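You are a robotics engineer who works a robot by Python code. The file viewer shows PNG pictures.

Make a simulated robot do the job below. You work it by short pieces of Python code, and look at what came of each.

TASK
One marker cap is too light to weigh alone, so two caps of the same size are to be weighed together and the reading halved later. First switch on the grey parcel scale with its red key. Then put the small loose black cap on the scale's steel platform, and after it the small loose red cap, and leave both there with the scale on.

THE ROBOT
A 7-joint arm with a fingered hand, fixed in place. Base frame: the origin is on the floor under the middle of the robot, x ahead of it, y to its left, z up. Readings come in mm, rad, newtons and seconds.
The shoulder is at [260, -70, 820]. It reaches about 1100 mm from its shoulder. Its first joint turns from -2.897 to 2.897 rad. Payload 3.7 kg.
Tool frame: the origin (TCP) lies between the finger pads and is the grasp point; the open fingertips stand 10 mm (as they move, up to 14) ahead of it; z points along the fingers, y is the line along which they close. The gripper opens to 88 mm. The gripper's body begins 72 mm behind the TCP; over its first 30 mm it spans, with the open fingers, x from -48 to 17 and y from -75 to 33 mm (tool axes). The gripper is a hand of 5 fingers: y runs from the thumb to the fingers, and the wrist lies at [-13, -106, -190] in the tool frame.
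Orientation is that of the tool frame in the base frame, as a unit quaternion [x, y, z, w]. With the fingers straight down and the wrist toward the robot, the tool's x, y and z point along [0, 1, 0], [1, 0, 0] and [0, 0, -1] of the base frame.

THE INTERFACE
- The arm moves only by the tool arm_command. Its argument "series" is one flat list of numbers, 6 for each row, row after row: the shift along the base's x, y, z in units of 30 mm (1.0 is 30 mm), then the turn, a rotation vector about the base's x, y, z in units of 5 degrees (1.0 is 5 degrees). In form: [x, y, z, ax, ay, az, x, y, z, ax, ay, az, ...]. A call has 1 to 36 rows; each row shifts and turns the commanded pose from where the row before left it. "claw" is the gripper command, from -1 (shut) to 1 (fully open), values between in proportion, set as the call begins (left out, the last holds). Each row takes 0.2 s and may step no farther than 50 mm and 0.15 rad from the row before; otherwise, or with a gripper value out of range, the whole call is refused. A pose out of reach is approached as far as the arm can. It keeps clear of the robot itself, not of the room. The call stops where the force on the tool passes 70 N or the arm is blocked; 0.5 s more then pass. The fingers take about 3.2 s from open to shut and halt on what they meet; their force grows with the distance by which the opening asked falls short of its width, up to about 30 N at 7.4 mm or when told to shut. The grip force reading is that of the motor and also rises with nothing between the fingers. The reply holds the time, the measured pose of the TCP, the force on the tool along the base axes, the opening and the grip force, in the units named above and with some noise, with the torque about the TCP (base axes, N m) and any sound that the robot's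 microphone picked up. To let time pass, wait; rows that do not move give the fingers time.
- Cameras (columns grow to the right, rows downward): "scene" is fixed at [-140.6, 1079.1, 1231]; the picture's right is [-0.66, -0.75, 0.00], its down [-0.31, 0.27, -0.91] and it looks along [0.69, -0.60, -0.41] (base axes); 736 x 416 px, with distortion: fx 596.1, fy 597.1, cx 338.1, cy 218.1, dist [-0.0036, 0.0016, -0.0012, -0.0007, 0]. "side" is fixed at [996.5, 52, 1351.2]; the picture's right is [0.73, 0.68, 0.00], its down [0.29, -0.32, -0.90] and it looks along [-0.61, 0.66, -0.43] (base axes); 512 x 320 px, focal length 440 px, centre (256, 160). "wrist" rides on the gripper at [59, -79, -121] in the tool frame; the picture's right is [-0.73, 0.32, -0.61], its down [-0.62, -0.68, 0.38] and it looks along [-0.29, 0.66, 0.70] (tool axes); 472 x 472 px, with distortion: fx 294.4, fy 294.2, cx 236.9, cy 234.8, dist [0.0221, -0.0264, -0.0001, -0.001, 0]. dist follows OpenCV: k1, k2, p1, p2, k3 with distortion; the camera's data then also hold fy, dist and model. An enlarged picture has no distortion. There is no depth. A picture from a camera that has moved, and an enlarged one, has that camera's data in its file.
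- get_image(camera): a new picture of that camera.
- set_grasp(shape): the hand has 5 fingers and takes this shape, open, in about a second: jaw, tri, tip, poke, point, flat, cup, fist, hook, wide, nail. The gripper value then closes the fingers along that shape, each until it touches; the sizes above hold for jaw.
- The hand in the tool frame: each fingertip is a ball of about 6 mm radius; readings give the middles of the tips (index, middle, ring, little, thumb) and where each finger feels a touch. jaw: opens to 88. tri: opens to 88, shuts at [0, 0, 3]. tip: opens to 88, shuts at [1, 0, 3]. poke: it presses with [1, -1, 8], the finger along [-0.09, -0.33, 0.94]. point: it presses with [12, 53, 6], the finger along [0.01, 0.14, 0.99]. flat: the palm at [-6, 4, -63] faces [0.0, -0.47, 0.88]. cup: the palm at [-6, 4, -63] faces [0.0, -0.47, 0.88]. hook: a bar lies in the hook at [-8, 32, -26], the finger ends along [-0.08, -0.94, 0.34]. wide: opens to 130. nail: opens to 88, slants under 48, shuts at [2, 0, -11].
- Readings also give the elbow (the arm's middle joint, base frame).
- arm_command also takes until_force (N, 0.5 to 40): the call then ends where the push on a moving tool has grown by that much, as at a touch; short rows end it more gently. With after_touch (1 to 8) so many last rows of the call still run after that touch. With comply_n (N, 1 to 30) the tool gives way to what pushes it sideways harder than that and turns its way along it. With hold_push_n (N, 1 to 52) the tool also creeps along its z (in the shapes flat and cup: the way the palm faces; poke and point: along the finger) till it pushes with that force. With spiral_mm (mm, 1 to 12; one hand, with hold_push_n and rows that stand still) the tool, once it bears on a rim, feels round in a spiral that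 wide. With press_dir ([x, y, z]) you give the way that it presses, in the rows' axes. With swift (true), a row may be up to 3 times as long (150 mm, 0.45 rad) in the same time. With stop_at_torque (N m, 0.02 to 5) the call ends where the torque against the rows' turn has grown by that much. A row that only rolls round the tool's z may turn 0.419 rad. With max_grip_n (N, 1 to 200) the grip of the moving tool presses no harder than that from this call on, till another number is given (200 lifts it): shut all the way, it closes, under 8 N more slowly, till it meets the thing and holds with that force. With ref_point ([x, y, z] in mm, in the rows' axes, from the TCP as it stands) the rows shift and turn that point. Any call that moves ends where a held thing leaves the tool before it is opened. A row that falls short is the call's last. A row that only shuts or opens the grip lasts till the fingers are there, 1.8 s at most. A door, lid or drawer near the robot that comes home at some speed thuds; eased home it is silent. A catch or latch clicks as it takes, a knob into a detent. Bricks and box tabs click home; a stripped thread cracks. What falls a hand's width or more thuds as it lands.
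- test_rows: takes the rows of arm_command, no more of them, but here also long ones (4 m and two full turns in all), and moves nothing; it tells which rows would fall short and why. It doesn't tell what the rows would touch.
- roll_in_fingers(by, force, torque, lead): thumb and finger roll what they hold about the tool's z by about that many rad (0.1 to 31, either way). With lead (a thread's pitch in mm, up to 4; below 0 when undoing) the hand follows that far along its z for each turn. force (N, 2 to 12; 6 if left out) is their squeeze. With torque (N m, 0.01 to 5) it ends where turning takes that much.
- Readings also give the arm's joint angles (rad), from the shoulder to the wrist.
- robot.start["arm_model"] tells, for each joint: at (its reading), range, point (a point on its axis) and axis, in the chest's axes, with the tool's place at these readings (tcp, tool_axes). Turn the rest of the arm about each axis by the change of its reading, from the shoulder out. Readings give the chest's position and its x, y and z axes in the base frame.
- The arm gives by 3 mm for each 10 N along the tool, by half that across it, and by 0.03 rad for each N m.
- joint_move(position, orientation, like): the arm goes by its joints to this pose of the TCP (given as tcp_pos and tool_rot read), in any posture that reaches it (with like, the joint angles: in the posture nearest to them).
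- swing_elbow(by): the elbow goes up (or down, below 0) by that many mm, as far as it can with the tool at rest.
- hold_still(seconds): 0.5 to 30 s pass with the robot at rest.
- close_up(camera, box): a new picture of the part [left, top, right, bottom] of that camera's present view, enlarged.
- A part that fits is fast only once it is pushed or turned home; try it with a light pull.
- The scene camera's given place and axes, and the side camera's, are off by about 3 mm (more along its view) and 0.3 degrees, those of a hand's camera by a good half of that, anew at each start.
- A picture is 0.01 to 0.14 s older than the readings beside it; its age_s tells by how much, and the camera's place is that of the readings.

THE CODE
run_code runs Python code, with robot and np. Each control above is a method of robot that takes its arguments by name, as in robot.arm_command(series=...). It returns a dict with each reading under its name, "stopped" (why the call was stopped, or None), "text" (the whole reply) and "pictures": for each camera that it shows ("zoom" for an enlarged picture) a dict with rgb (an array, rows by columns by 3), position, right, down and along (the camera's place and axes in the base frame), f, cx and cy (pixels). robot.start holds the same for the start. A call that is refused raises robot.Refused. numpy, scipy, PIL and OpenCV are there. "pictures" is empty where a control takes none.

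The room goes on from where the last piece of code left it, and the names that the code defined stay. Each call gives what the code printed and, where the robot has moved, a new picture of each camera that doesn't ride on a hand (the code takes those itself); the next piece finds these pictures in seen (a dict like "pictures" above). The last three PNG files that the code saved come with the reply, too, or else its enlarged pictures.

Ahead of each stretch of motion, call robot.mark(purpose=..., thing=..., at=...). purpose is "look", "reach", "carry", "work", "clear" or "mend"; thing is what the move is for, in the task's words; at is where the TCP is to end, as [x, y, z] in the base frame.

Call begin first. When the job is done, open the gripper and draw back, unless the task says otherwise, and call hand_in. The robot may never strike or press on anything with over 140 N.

Request:
begin()

```text
The code runs in /workdir/runs/start0.
clock: 0.0
tcp_pos: [499.3, 255.0, 980.0]
tool_rot: [0.707, 0.707, 0.0, 0.0]
force: [0.4, -0.3, 0.5]
wrist_torque: [0.0, -0.02, 0.0]
grip_width: 87.6
gripper_force: 0.0
shape: jaw
fingertips: [[5.4, 49.0, 1.8], [-8.8, 50.4, 2.6], [-23.1, 49.8, -0.3], [-35.9, 48.4, -15.7], [-0.1, -50.1, 1.4]]
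joint angles: [-0.585, -0.255, 0.476, 2.171, -0.555, 0.937, 1.342]
elbow: [178.7, -98.3, 1282.1]
chest position: [260.3, -0.4, 819.7]
chest axes: [[1.0, 0.0004, -0.0007], [-0.0004, 1.0, 0.0], [0.0007, 0.0, 1.0]]
at 0 s; pictures: scene, side
```

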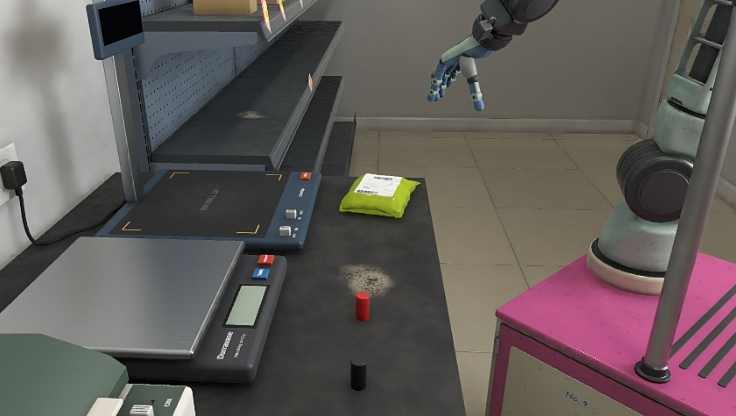

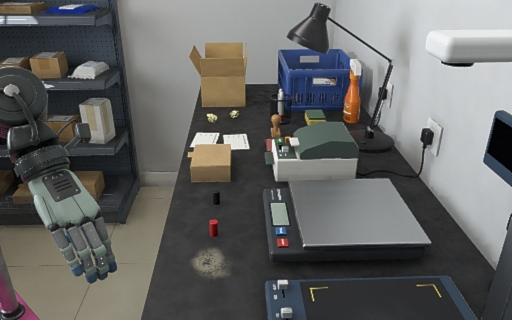

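```python
import pprint
print(robot.start.keys())
pprint.pprint(robot.start['arm_model'])
for k,p in robot.start['pictures'].items():
    print(k,{a:b for a,b in p.items() if a!='rgb'})
z1=robot.close_up(camera='scene',box=[200,230,420,410])
z2=robot.close_up(camera='side',box=[190,170,320,270])
z3=robot.close_up(camera='scene',box=[220,240,300,300])
for z in (z1,z2,z3):
    print({a:(b if a!='rgb' else b.shape) for a,b in z['pictures']['zoom'].items()})
print(z1['text'])
```

```text
dict_keys(['stopped', 'text', 'clock', 'tcp_pos', 'tool_rot', 'force', 'wrist_torque', 'grip_width', 'gripper_force', 'shape', 'fingertips', 'joint angles', 'elbow', 'chest position', 'chest axes', 'pictures', 'arm_model'])
{'at': [-0.58399, -0.25464, 0.47595, 2.17189, -0.55571, 0.93724, 1.34129],
 'axis': [[0.0007, 0.0, -1.0],
          [-0.5514, 0.8343, -0.0004],
          [-0.2109, -0.1389, 0.9676],
          [-0.86, 0.497, -0.1161],
          [0.5026, 0.785, -0.3622],
          [-0.7774, 0.2271, -0.5866],
          [0.6023, 0.0003, -0.7982]],
 'point': [[-0.5, -70.0, -159.5],
           [-0.6, -70.0, 0.5],
           [-30.1, -89.4, 135.9],
           [-79.5, -98.9, 461.2],
           [-9.2, 20.4, 452.0],
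           [132.1, 241.2, 350.1],
           [174.3, 241.3, 294.2]],
 'range': [[-2.86234, 2.86234],
           [-1.46608, 2.05949],
           [-2.56563, 2.56563],
           [0.03491, 2.56563],
           [-2.86234, 2.86234],
           [-2.00713, 2.00713],
           [-3.00197, 3.00197]],
 'slides': [False, False, False, False, False, False, False],
 'tcp': [238.1, 253.9, 160.4],
 'tool_axes': [[-0.0005, 1.0, 0.0], [1.0, 0.0005, 0.0007], [0.0007, 0.0, -1.0]]}
scene {'position': array([-140.6, 1079.1, 1231. ]), 'right': array([-0.6589, -0.7522,  0.    ]), 'down': array([-0.3099,  0.2714, -0.9112]), 'along': array([ 0.6854, -0.6004, -0.412 ]), 'f': 596.1, 'cx': 338.1, 'cy': 218.1, 'fy': 597.1, 'dist': array([-0.0036,  0.0016, -0.0012, -0.0007,  0.    ]), 'model': 'radial', 'age_s': 0.129}
wrist {'position': array([ 421.4,  312.5, 1100. ]), 'right': array([ 0.3242, -0.7257,  0.6068]), 'down': array([-0.6809, -0.6243, -0.383 ]), 'along': array([ 0.6567, -0.289 , -0.6965]), 'f': 294.4, 'cx': 236.9, 'cy': 234.8, 'fy': 294.2, 'dist': array([ 0.0221, -0.0264, -0.0001, -0.001 ,  0.    ]), 'model': 'radial', 'age_s': 0.041}
side {'position': array([ 996.5,   52. , 1351.2]), 'right': array([0.7349, 0.6781, 0.    ]), 'down': array([ 0.2934, -0.318 , -0.9015]), 'along': array([-0.6114,  0.6626, -0.4327]), 'f': 439.6, 'cx': 256.0, 'cy': 160.0, 'age_s': 0.08}
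{'position': array([-140.6, 1079.1, 1231. ]), 'right': array([-0.6589, -0.7522,  0.    ]), 'down': array([-0.3099,  0.2714, -0.9112]), 'along': array([ 0.6854, -0.6004, -0.412 ]), 'f': 1377.8, 'cx': 432.7, 'cy': -27.6, 'age_s': 0.129, 'rgb': (416, 736, 3)}
{'position': array([ 996.5,   52. , 1351.2]), 'right': array([0.7349, 0.6781, 0.    ]), 'down': array([ 0.2934, -0.318 , -0.9015]), 'along': array([-0.6114,  0.6626, -0.4327]), 'f': 1406.7, 'cx': 259.2, 'cy': -32.0, 'age_s': 0.08, 'rgb': (320, 512, 3)}
{'position': array([-140.6, 1079.1, 1231. ]), 'right': array([-0.6589, -0.7522,  0.    ]), 'down': array([-0.3099,  0.2714, -0.9112]), 'along': array([ 0.6854, -0.6004, -0.412 ]), 'f': 4137.7, 'cx': 910.1, 'cy': -152.2, 'age_s': 0.129, 'rgb': (416, 736, 3)}
2.31 times; it has an f, cx and cy of its own
at 0 s; pictures: 002_zoom.png, 003_zoom.png, 004_zoom.png
```

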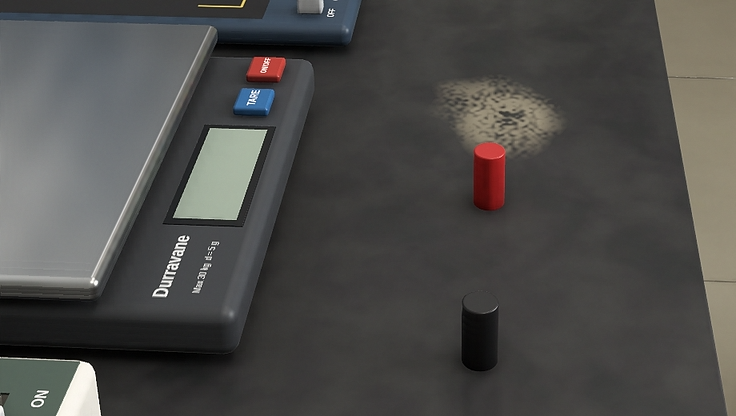

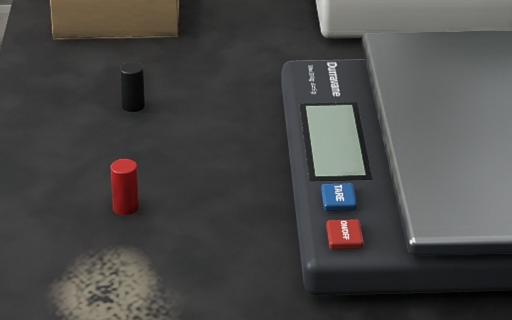

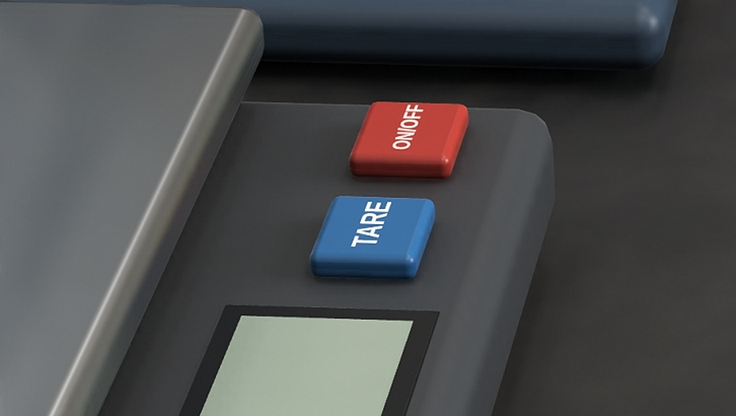

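```python
from PIL import Image
import cv2
def cu(cam,cx,cy,half=None):
    W,H={'scene':(736,416),'side':(512,320),'wrist':(472,472)}[cam]
    k=half or 6
    w,h=W/k/2,H/k/2
    return robot.close_up(camera=cam,box=[cx-w,cy-h,cx+w,cy+h])['pictures']['zoom']
Z={}
Z['s_red']=cu('scene',362,306); Z['s_blk']=cu('scene',358,376); Z['s_key']=cu('scene',262,266)
Z['d_red']=cu('side',214,228); Z['d_blk']=cu('side',216,198); Z['d_key']=cu('side',283,238)
def sv(name,arr): Image.fromarray(np.asarray(arr).astype(np.uint8)).save(name)
for n in ('red','blk','key'):
    a=Z['s_'+n]['rgb'];b=Z['d_'+n]['rgb']
    im=np.zeros((416,736+512,3),np.uint8); im[:,:736]=a; im[:320,736:]=b
    sv(n+'.png',im)
for k,z in Z.items(): print(k,z['f'],z['cx'],z['cy'])
```

```text
s_red 3569.0 224.5 -318.0
s_blk 3569.0 248.3 -737.1
s_key 3573.4 824.1 -78.9
d_red 2634.3 507.7 -247.5
d_blk 2634.3 495.7 -67.7
d_key 2634.3 94.2 -307.4
at 0 s; pictures: red.png, blk.png, key.png
```

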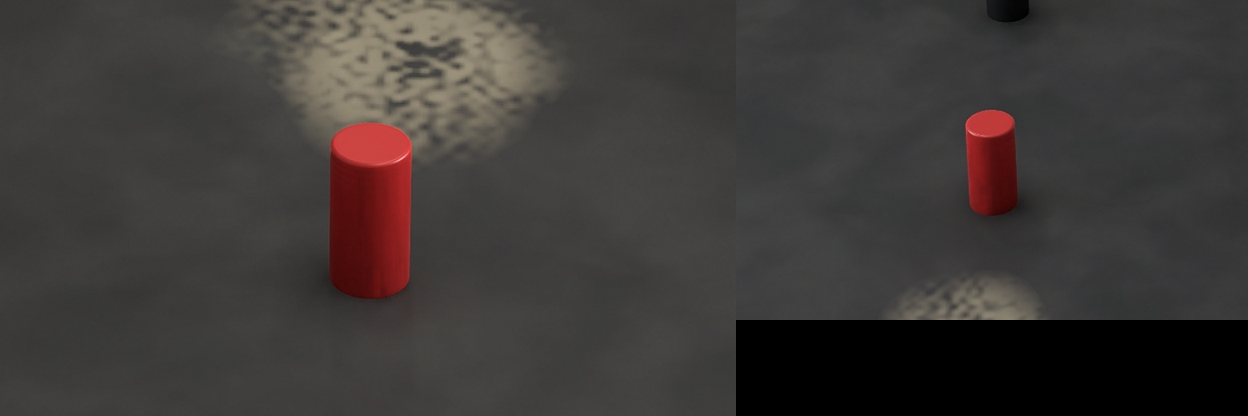

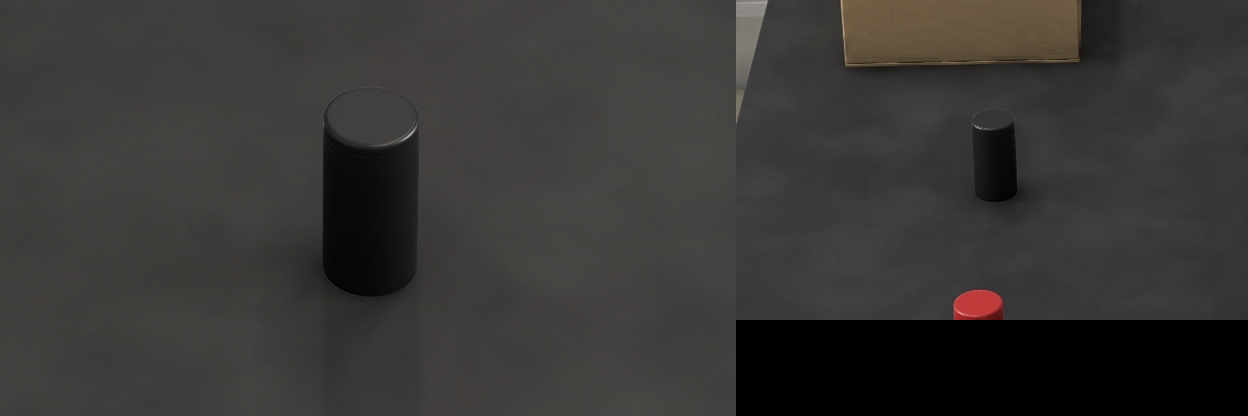

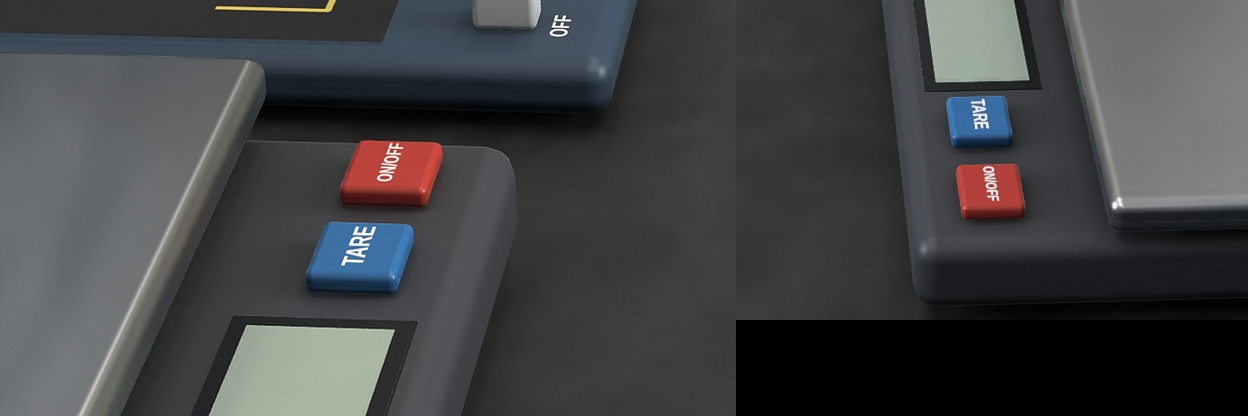

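```python
def ray(p,u,v):
    fy=p.get('fy',p['f'])
    x,y=(u-p['cx'])/p['f'],(v-p['cy'])/fy
    if 'dist' in p:
        K=np.array([[p['f'],0,p['cx']],[0,fy,p['cy']],[0,0,1]])
        x,y=cv2.undistortPoints(np.array([[[u,v]]],float),K,np.array(p['dist']))[0,0]
    d=x*np.array(p['right'])+y*np.array(p['down'])+np.array(p['along'])
    return np.array(p['position'],float),d/np.linalg.norm(d)
def tri(*rs):
    A=np.zeros((3,3));b=np.zeros(3)
    for o,d in rs:
        M=np.eye(3)-np.outer(d,d);A+=M;b+=M@o
    X=np.linalg.solve(A,b)
    return X.round(1),[round(float(np.linalg.norm(np.cross(X-o,d))),1) for o,d in rs]
def onz(r,z):
    o,d=r; return (o+d*(z-o[2])/d[2]).round(1)
def proj(p,X):
    q=np.array(X,float)-p['position']
    x,y=q@p['right']/(q@p['along']),q@p['down']/(q@p['along'])
    if 'dist' in p:
        k1,k2,p1,p2,k3=p['dist'];r2=x*x+y*y;s=1+k1*r2+k2*r2*r2
        x,y=x*s+2*p1*x*y+p2*(r2+2*x*x),y*s+p1*(r2+2*y*y)+2*p2*x*y
    return np.array([p['cx']+p['f']*x,p['cy']+p.get('fy',p['f'])*y])
print('red top',tri(ray(Z['s_red'],371.5,144),ray(Z['d_red'],990.5-736,123)))
print('red bot',tri(ray(Z['s_red'],370,276),ray(Z['d_red'],993.5-736,201)))
print('blk top',tri(ray(Z['s_blk'],371.5,117),ray(Z['d_blk'],993-736,120)))
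print('blk bot',tri(ray(Z['s_blk'],370,264),ray(Z['d_blk'],996-736,189)))
print('key',tri(ray(Z['s_key'],392,165),ray(Z['d_key'],990-736,185)))
print('tare',tri(ray(Z['s_key'],360,249),ray(Z['d_key'],979-736,116)))
print('plat corner',tri(ray(Z['s_key'],255,65),ray(Z['d_key'],1117-736,203)))
print('lcd corner',tri(ray(Z['s_key'],417,321),ray(Z['d_key'],926-736,91)))
print('lcd corner',tri(ray(Z['s_key'],233,316),ray(Z['d_key'],1041-736,88)))
S0=robot.start['pictures']['scene'];D0=robot.start['pictures']['side']
for a,b in (((244,242),(303,245)),((193,353),(289,181)),((80,237),(430,243))):
    print(tri(ray(S0,*a),ray(D0,*b)))
sv('w.png',cv2.resize(robot.start['pictures']['wrist']['rgb'],None,fx=2,fy=2))
sv('s.png',cv2.resize(S0['rgb'],None,fx=2,fy=2,interpolation=cv2.INTER_CUBIC))
sv('d.png',cv2.resize(D0['rgb'],None,fx=2.5,fy=2.5,interpolation=cv2.INTER_CUBIC))
```

```text
red top (array([363.6, 595.4, 799.8]), [1.9, 1.9])
red bot (array([363.1, 595.4, 764.3]), [1.9, 1.9])
blk top (array([264.4, 694.6, 798.3]), [1.4, 1.4])
blk bot (array([263.5, 695.3, 763.7]), [1.5, 1.5])
key (array([530.2, 637.5, 804. ]), [0.9, 0.9])
tare (array([500.6, 667.4, 803.5]), [0.7, 0.7])
plat corner (array([578.6, 645.5, 816.5]), [0.5, 0.5])
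lcd corner (array([471.2, 672. , 798.4]), [1.0, 1.0])
lcd corner (array([501.3, 702.9, 798.3]), [0.4, 0.4])
(array([577.3, 644.5, 816.9]), [0.4, 0.4])
(array([383.9, 839.4, 813.9]), [1.0, 1.0])
(array([761.3, 828.1, 815.6]), [1.6, 1.6])
at 0 s; pictures: w.png, s.png, d.png
```

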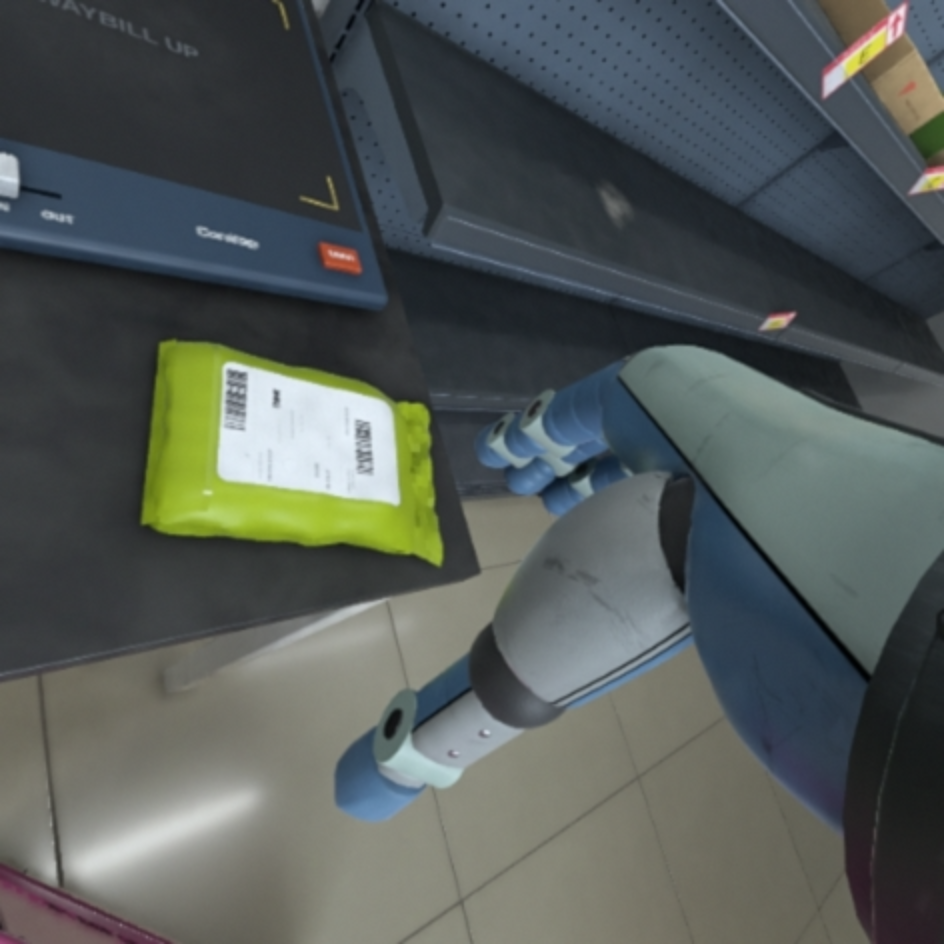

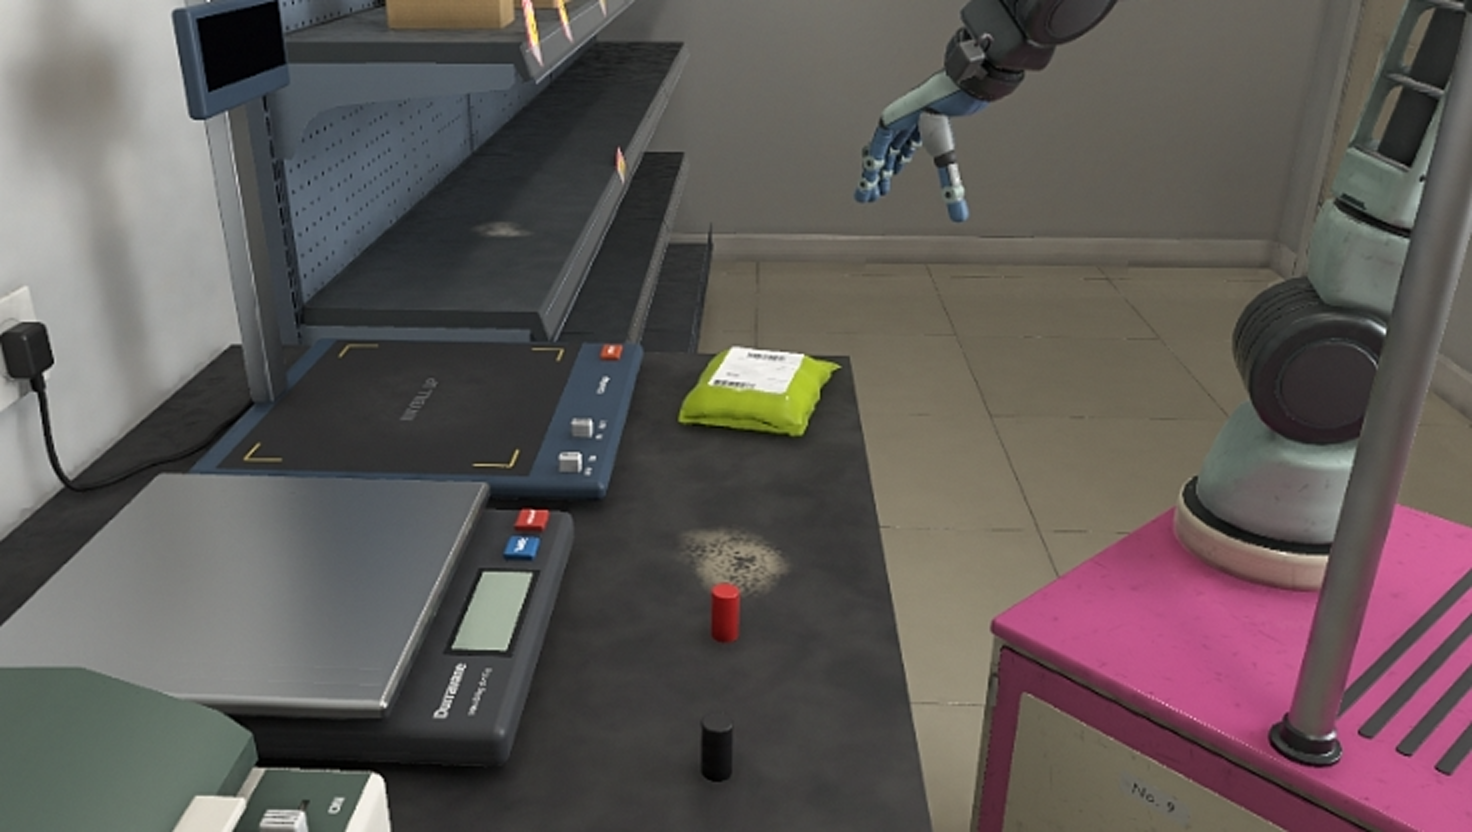

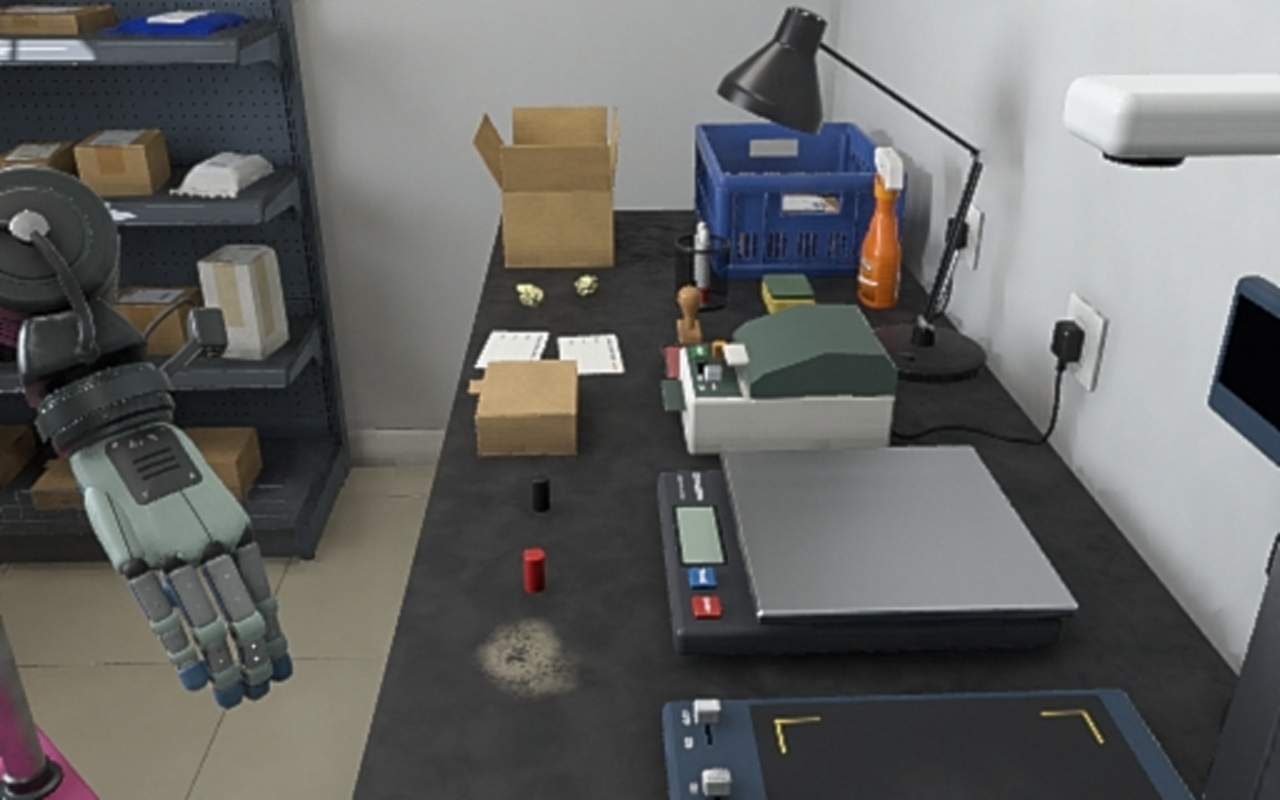

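```python
from scipy.spatial.transform import Rotation as Rot, Slerp
st=robot.start
def tipsW(r):
    R=Rot.from_quat(r['tool_rot']); return np.array(r['tcp_pos'])+R.apply(np.array(r['fingertips']))
def overlay(p,pts,rad=6,k=1):
    im=cv2.resize(np.asarray(p['rgb']).astype(np.uint8),None,fx=k,fy=k,interpolation=cv2.INTER_CUBIC)
    for X in pts:
        u=(proj(p,X)+0.5)*k-0.5; d=(np.array(X)-p['position'])@p['along']
        cv2.circle(im,(int(u[0]*16),int(u[1]*16)),int(16*k*rad*p['f']/d),(255,255,0),1,cv2.LINE_AA,4)
    return im
T=tipsW(st)
a=cu('scene',*proj(S0,T.mean(0)));b=cu('side',*proj(D0,T.mean(0)))
sv('a.png',overlay(a,T,k=2));sv('b.png',overlay(b,T,k=2))
R0=Rot.from_quat([0.70710678,0.70710678,0,0])
def Ryaw(deg): return Rot.from_euler('z',deg,degrees=True)*R0
def rows_between(poses):
    out=[]
    for (p0,r0),(p1,r1) in zip(poses[:-1],poses[1:]):
        out+=list((np.array(p1,float)-p0)/30)+list(np.degrees((r1*r0.inv()).as_rotvec())/5)
    return [float(x) for x in out]
for yaw in (45,60,75):
    P=[(np.array(st['tcp_pos']),R0)]+[(np.array(p,float),Ryaw(yaw)) for p in ([530,637,860],[530,637,808],[530,637,860],[264,695,860],[264,695,785],[264,695,870],[490,810,870],[490,810,838],[490,810,880],[363,595,870],[363,595,785],[363,595,870],[560,750,870],[560,750,838])]
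    print(yaw,robot.test_rows(series=rows_between(P))['text'])
```

```text
45 every row is in reach
fingertips at the last pose, as now bent (base frame): [[591.0, 787.0, 836.0], [601.0, 778.0, 835.0], [611.0, 768.0, 838.0], [619.0, 757.0, 854.0], [524.0, 713.0, 837.0]]
60 every row is in reach
fingertips at the last pose, as now bent (base frame): [[580.0, 794.0, 836.0], [592.0, 788.0, 835.0], [604.0, 781.0, 838.0], [615.0, 772.0, 854.0], [535.0, 706.0, 837.0]]
75 every row is in reach
fingertips at the last pose, as now bent (base frame): [[567.0, 798.0, 836.0], [581.0, 795.0, 835.0], [595.0, 791.0, 838.0], [607.0, 786.0, 854.0], [547.0, 701.0, 837.0]]
at 0 s; pictures: scene, side, a.png, b.png
```

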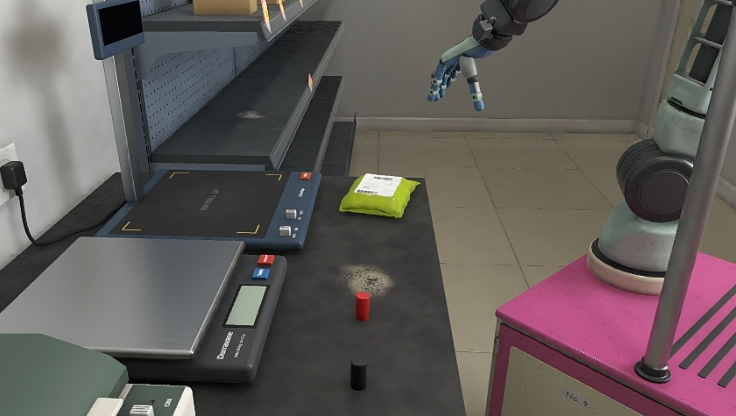

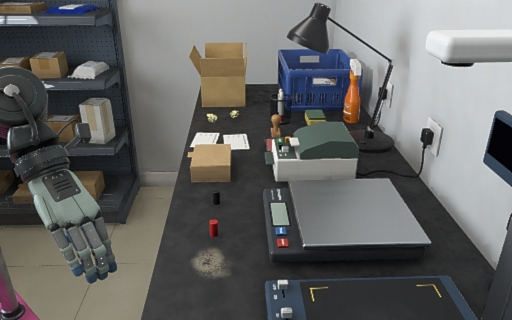

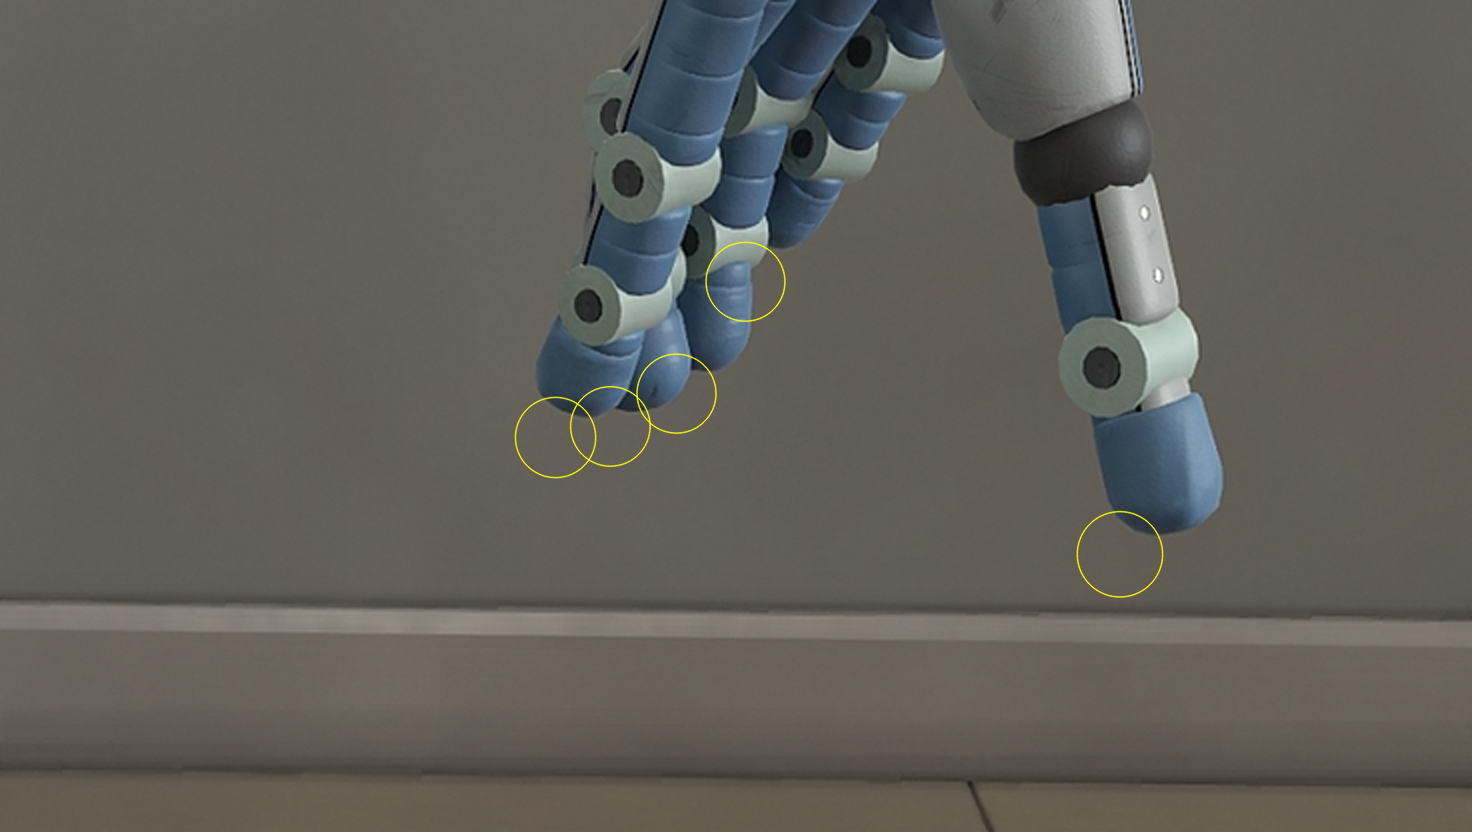

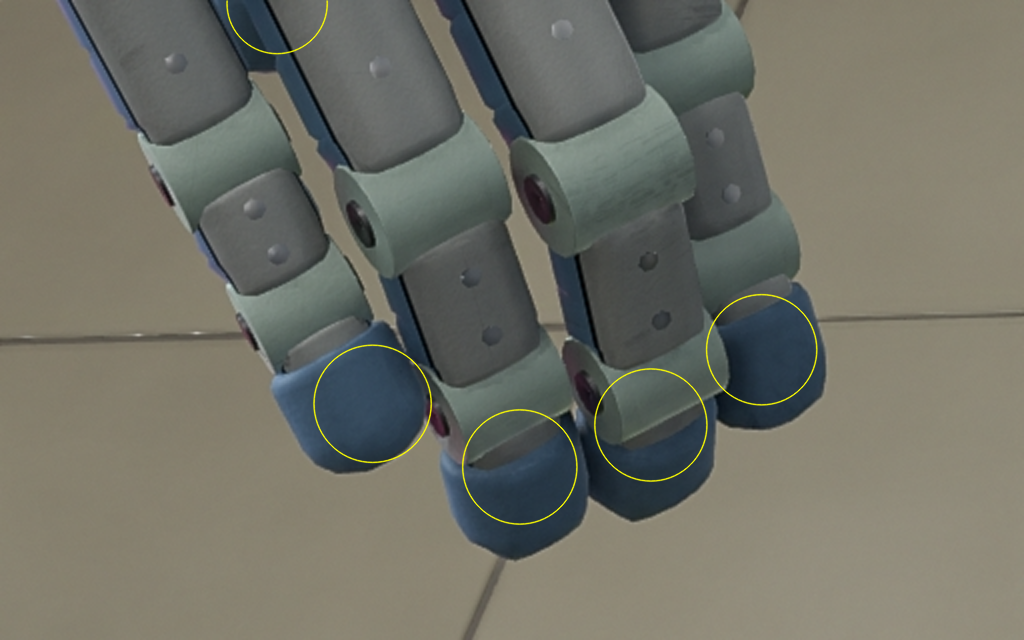

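```python
W0=robot.get_image(camera='wrist')['pictures']['wrist']
sv('w.png',overlay(W0,T,k=2))
# simple angular corrections from fingertips
def corr_from(p,obs,X):
    d_obs=ray(p,*obs)[1]; d_true=(X-p['position']);d_true/=np.linalg.norm(d_true)
    return np.cross(d_obs,d_true)
cs=np.mean([corr_from(a,(588/2,372/2),T[0]),corr_from(a,(1160/2,488/2),T[4]),corr_from(a,(712/2,328/2),T[2])],0)
cd=np.mean([corr_from(b,(762/2,370/2),T[0]),corr_from(b,(648/2,457/2),T[1]),corr_from(b,(515/2,495/2),T[2])],0)
print(np.degrees(cs),np.degrees(cd))
def cr(r,c): return r[0],Rot.from_rotvec(c).apply(r[1])
def tri2(ps,us,pd,ud): return tri(cr(ray(ps,*us),cs),cr(ray(pd,*ud),cd))
print('red top',tri2(Z['s_red'],(371.5,144),Z['d_red'],(990.5-736,123)))
print('blk top',tri2(Z['s_blk'],(371.5,117),Z['d_blk'],(993-736,120)))
print('key',tri2(Z['s_key'],(392,165),Z['d_key'],(990-736,185)))
a0,b0,T0=a,b,T
```

```text
[0.42720946 0.26507061 0.23648483] [ 0.13530316  0.22313854 -0.04672976]
red top (array([357.2, 603.9, 798.2]), [0.1, 0.1])
blk top (array([258.4, 702.6, 798.5]), [0.2, 0.2])
key (array([523.7, 646.6, 801.2]), [0.0, 0.0])
at 0 s; pictures: w.png
```

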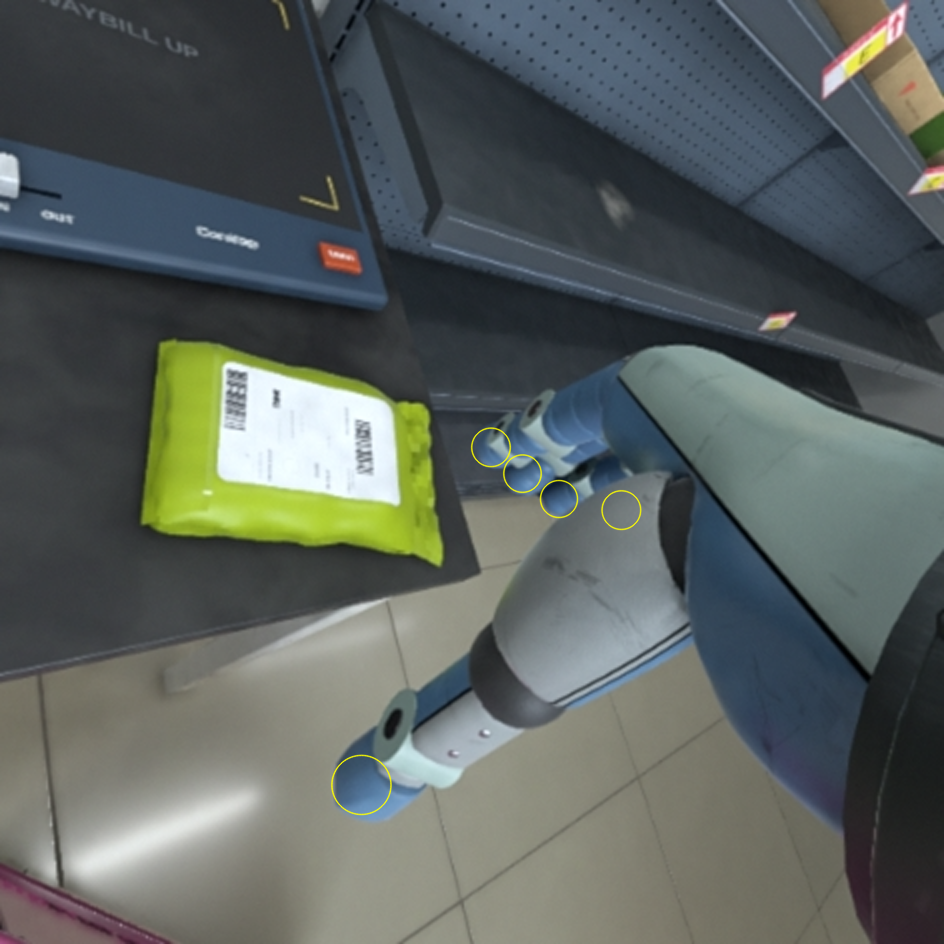

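```python
cmd=[np.array(st['tcp_pos'],float),R0]
last=st
def show(r):
    print({k:r.get(k) for k in r if k not in('text','pictures','chest axes','chest position')})
def plan(ctrl,R1=None,step=38,n=None,turn_end=0.9):
    P=np.array([cmd[0]]+[np.array(c,float) for c in ctrl]); Ra=cmd[1]; Rb=Ra if R1 is None else R1
    t=np.linspace(0,1,400)[:,None,None]; Q=np.repeat(P[None],400,0)
    while Q.shape[1]>1: Q=Q[:,:-1]*(1-t)+Q[:,1:]*t
    Q=Q[:,0]; s=np.r_[0,np.cumsum(np.linalg.norm(np.diff(Q,axis=0),axis=1))]
    rv=(Rb*Ra.inv()).as_rotvec()
    if n is None: n=max(2,int(np.ceil(s[-1]/step))+2,int(np.ceil(np.linalg.norm(rv)/turn_end/0.125))+2)
    w=np.array([min(1,(i+1)/3,(n-i)/3) for i in range(n)]); u=np.r_[0,np.cumsum(w)]/w.sum()
    return [(np.array([np.interp(x*s[-1],s,Q[:,k]) for k in range(3)]),Rot.from_rotvec(rv*min(1,x/turn_end))*Ra) for x in u]
def run(poses,**kw):
    global last
    r=robot.arm_command(series=rows_between(poses),**kw); last=r
    if r['stopped']: cmd[0]=np.array(r['tcp_pos'],float)
    else: cmd[0]=poses[-1][0]
    cmd[1]=poses[-1][1]
    show(r); return r
RY=Ryaw(65)
key=np.array([524.3,645.8,801.5])
tgt=key-RY.apply([1,-1,0]); tgt[2]=840
P=plan([[510,480,975],[tgt[0],tgt[1]-5,930],tgt],RY)
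print(len(P),robot.test_rows(series=rows_between(P))['text'])
robot.mark(purpose='reach',thing="the scale's red key",at=[float(x) for x in tgt])
r=robot.set_grasp(shape='poke'); show(r)
r=run(P)
T=tipsW(r)
mid=(T[0]+key)/2
a=cu('scene',*proj(S0,mid));b=cu('side',*proj(D0,mid))
W1=robot.get_image(camera='wrist')['pictures']['wrist']
sv('a.png',overlay(a,list(T)+[key],k=2));sv('b.png',overlay(b,list(T)+[key],k=2));sv('w.png',overlay(W1,list(T)+[key],k=2))
```

```text
15 every row is in reach
fingertips at the last pose, as now bent (base frame): [[541.0, 692.0, 838.0], [555.0, 687.0, 837.0], [567.0, 681.0, 840.0], [578.0, 673.0, 856.0], [504.0, 600.0, 839.0]]
{'stopped': None, 'clock': 1.6, 'tcp_pos': [499.8, 253.5, 979.0], 'tool_rot': [0.707, 0.707, -0.001, -0.001], 'force': [0.5, 0.3, -0.1], 'wrist_torque': [0.01, -0.02, 0.02], 'grip_width': 0.2, 'gripper_force': 0.0, 'shape': 'poke', 'fingertips': [[0.8, 5.8, 4.1], [-7.7, -3.0, -37.6], [-21.0, -6.2, -43.2], [-32.0, -6.6, -48.2], [8.8, 1.8, -31.5]], 'joint angles': [-0.585, -0.255, 0.475, 2.173, -0.555, 0.935, 1.34], 'elbow': [178.7, -98.3, 1282.1]}
{'stopped': None, 'clock': 5.5, 'tcp_pos': [525.6, 645.2, 840.1], 'tool_rot': [0.217, 0.976, 0.0, 0.0], 'force': [0.4, -0.3, 0.1], 'wrist_torque': [0.0, 0.0, 0.03], 'grip_width': 0.2, 'gripper_force': 0.1, 'shape': 'poke', 'fingertips': [[1.2, 1.0, 2.7], [-7.6, -2.6, -39.1], [-20.9, -6.3, -47.3], [-31.4, -6.6, -51.4], [5.5, -2.5, -33.6]], 'joint angles': [-0.787, 0.614, 0.634, 1.552, -0.843, 0.541, 0.702], 'elbow': [448.3, 156.9, 1181.6], "joints allow a turn about the tool's z of": [2.269, -2.269]}
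at 6 s; pictures: scene, side, a.png, b.png, w.png
```

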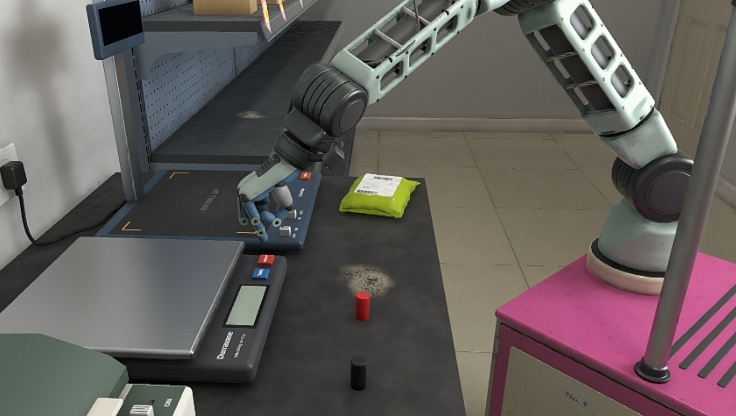

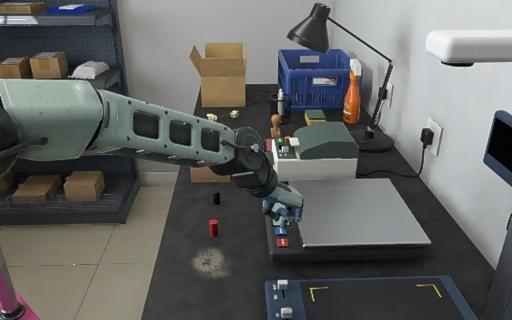

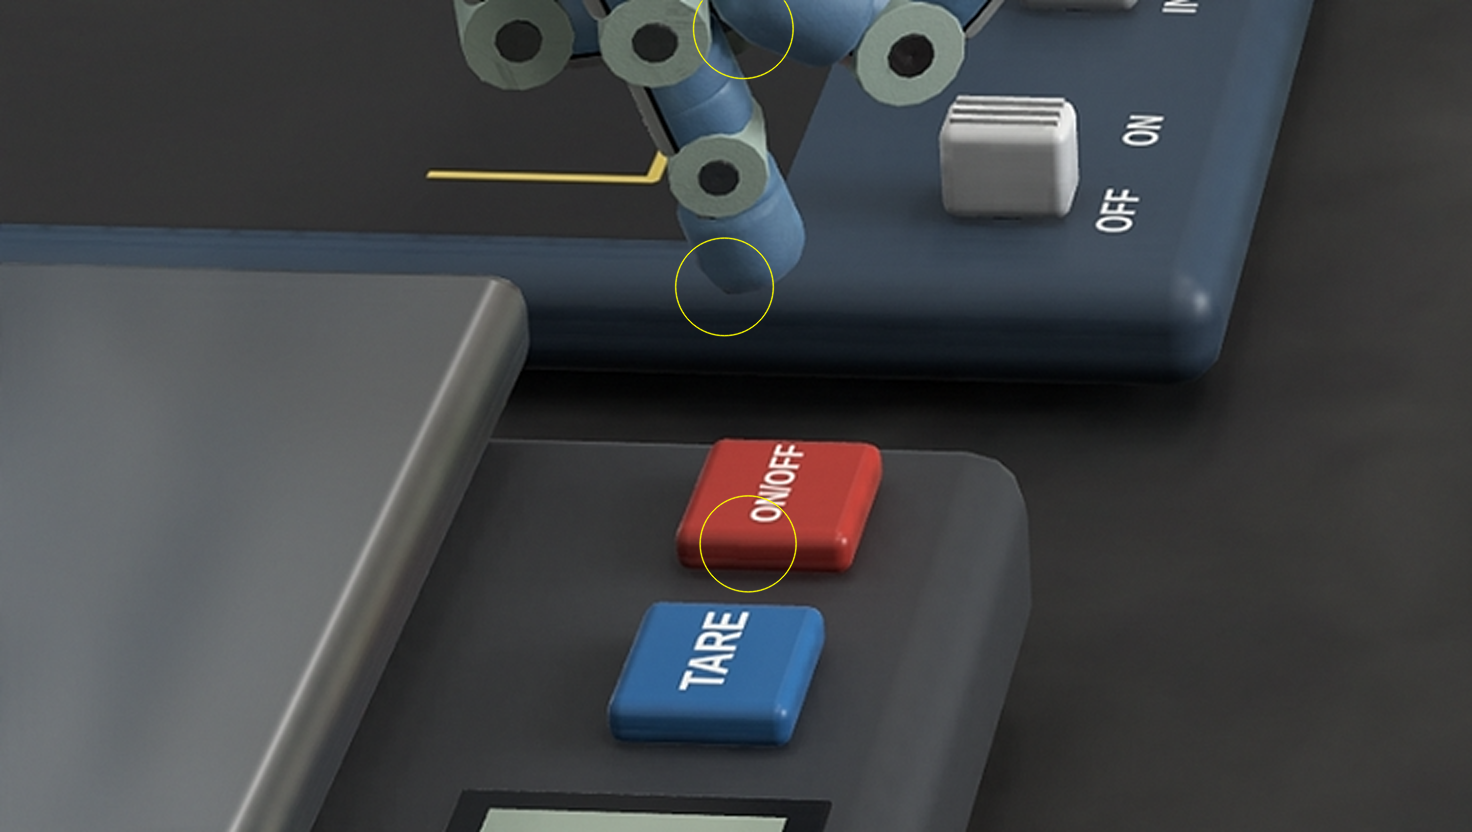

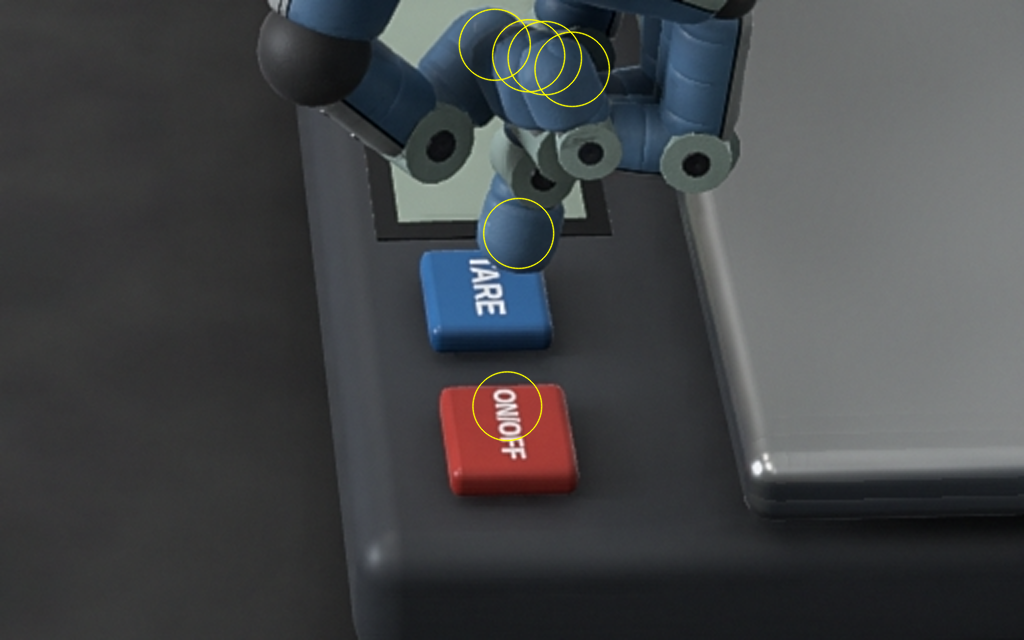

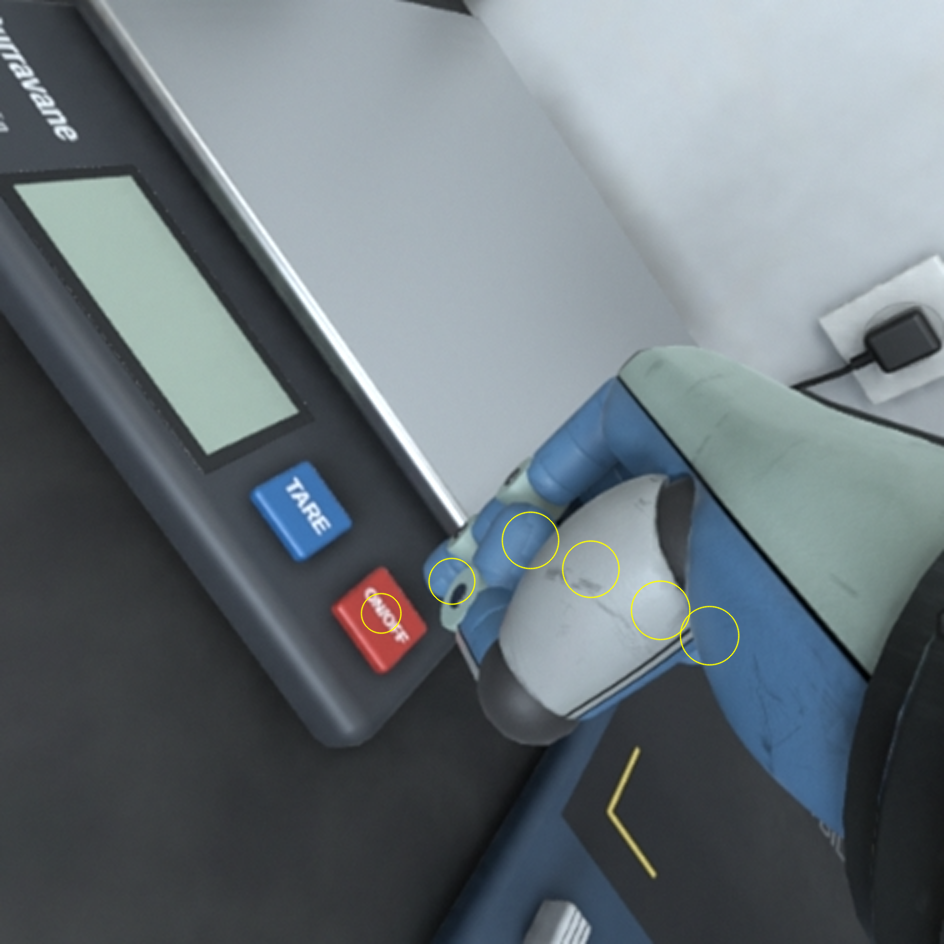

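```python
x,y=cmd[0][0]+0.8,cmd[0][1]-2
zs=[835,830,825,820,816]+list(np.arange(814.5,800,-1.5))
P=[(cmd[0].copy(),RY)]+[(np.array([x,y,z]),RY) for z in zs]
P+=[(P[-1][0]+[0,0,d],RY) for d in (8,22,40)]
robot.mark(purpose='work',thing="the scale's red key",at=[float(x),float(y),807.0])
r=run(P,until_force=6,after_touch=3)
print(r['text'])
W2=robot.get_image(camera='wrist')['pictures']['wrist']
sv('w.png',overlay(W2,[],k=2))
zz=cu('scene',358,376); sv('a.png',zz['rgb'])
```

```text
{'stopped': None, 'clock': 10.0, 'tcp_pos': [527.6, 643.5, 846.8], 'tool_rot': [0.217, 0.976, 0.0, 0.0], 'force': [-0.7, -0.2, 0.3], 'wrist_torque': [0.0, -0.01, 0.07], 'grip_width': 0.2, 'gripper_force': 0.0, 'shape': 'poke', 'fingertips': [[1.2, 1.0, 2.7], [-7.6, -2.6, -39.1], [-20.9, -6.3, -47.3], [-31.4, -6.6, -51.4], [5.3, -2.8, -33.9]], 'joint angles': [-0.785, 0.604, 0.632, 1.548, -0.822, 0.546, 0.681], 'elbow': [450.2, 155.1, 1186.2], "joints allow a turn about the tool's z of": [2.269, -2.269], 'a touch in row 15; it went on from row 16': '', 'heard': 'click'}
clock: 10.0
tcp_pos: [527.6, 643.5, 846.8]
tool_rot: [0.217, 0.976, 0.0, 0.0]
force: [-0.7, -0.2, 0.3]
wrist_torque: [0.0, -0.01, 0.07]
grip_width: 0.2
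gripper_force: 0.0
shape: poke
fingertips: [[1.2, 1.0, 2.7], [-7.6, -2.6, -39.1], [-20.9, -6.3, -47.3], [-31.4, -6.6, -51.4], [5.3, -2.8, -33.9]]
joint angles: [-0.785, 0.604, 0.632, 1.548, -0.822, 0.546, 0.681]
elbow: [450.2, 155.1, 1186.2]
joints allow a turn about the tool's z of: [2.269, -2.269]
a touch in row 15; it went on from row 16
chest position: [261.6, 0.2, 819.3]
chest axes: [[1.0, 0.0, -0.001], [0.0, 1.0, -0.0008], [0.001, 0.0008, 1.0]]
heard: click
at 10 s; pictures: scene, side, w.png, a.png
```

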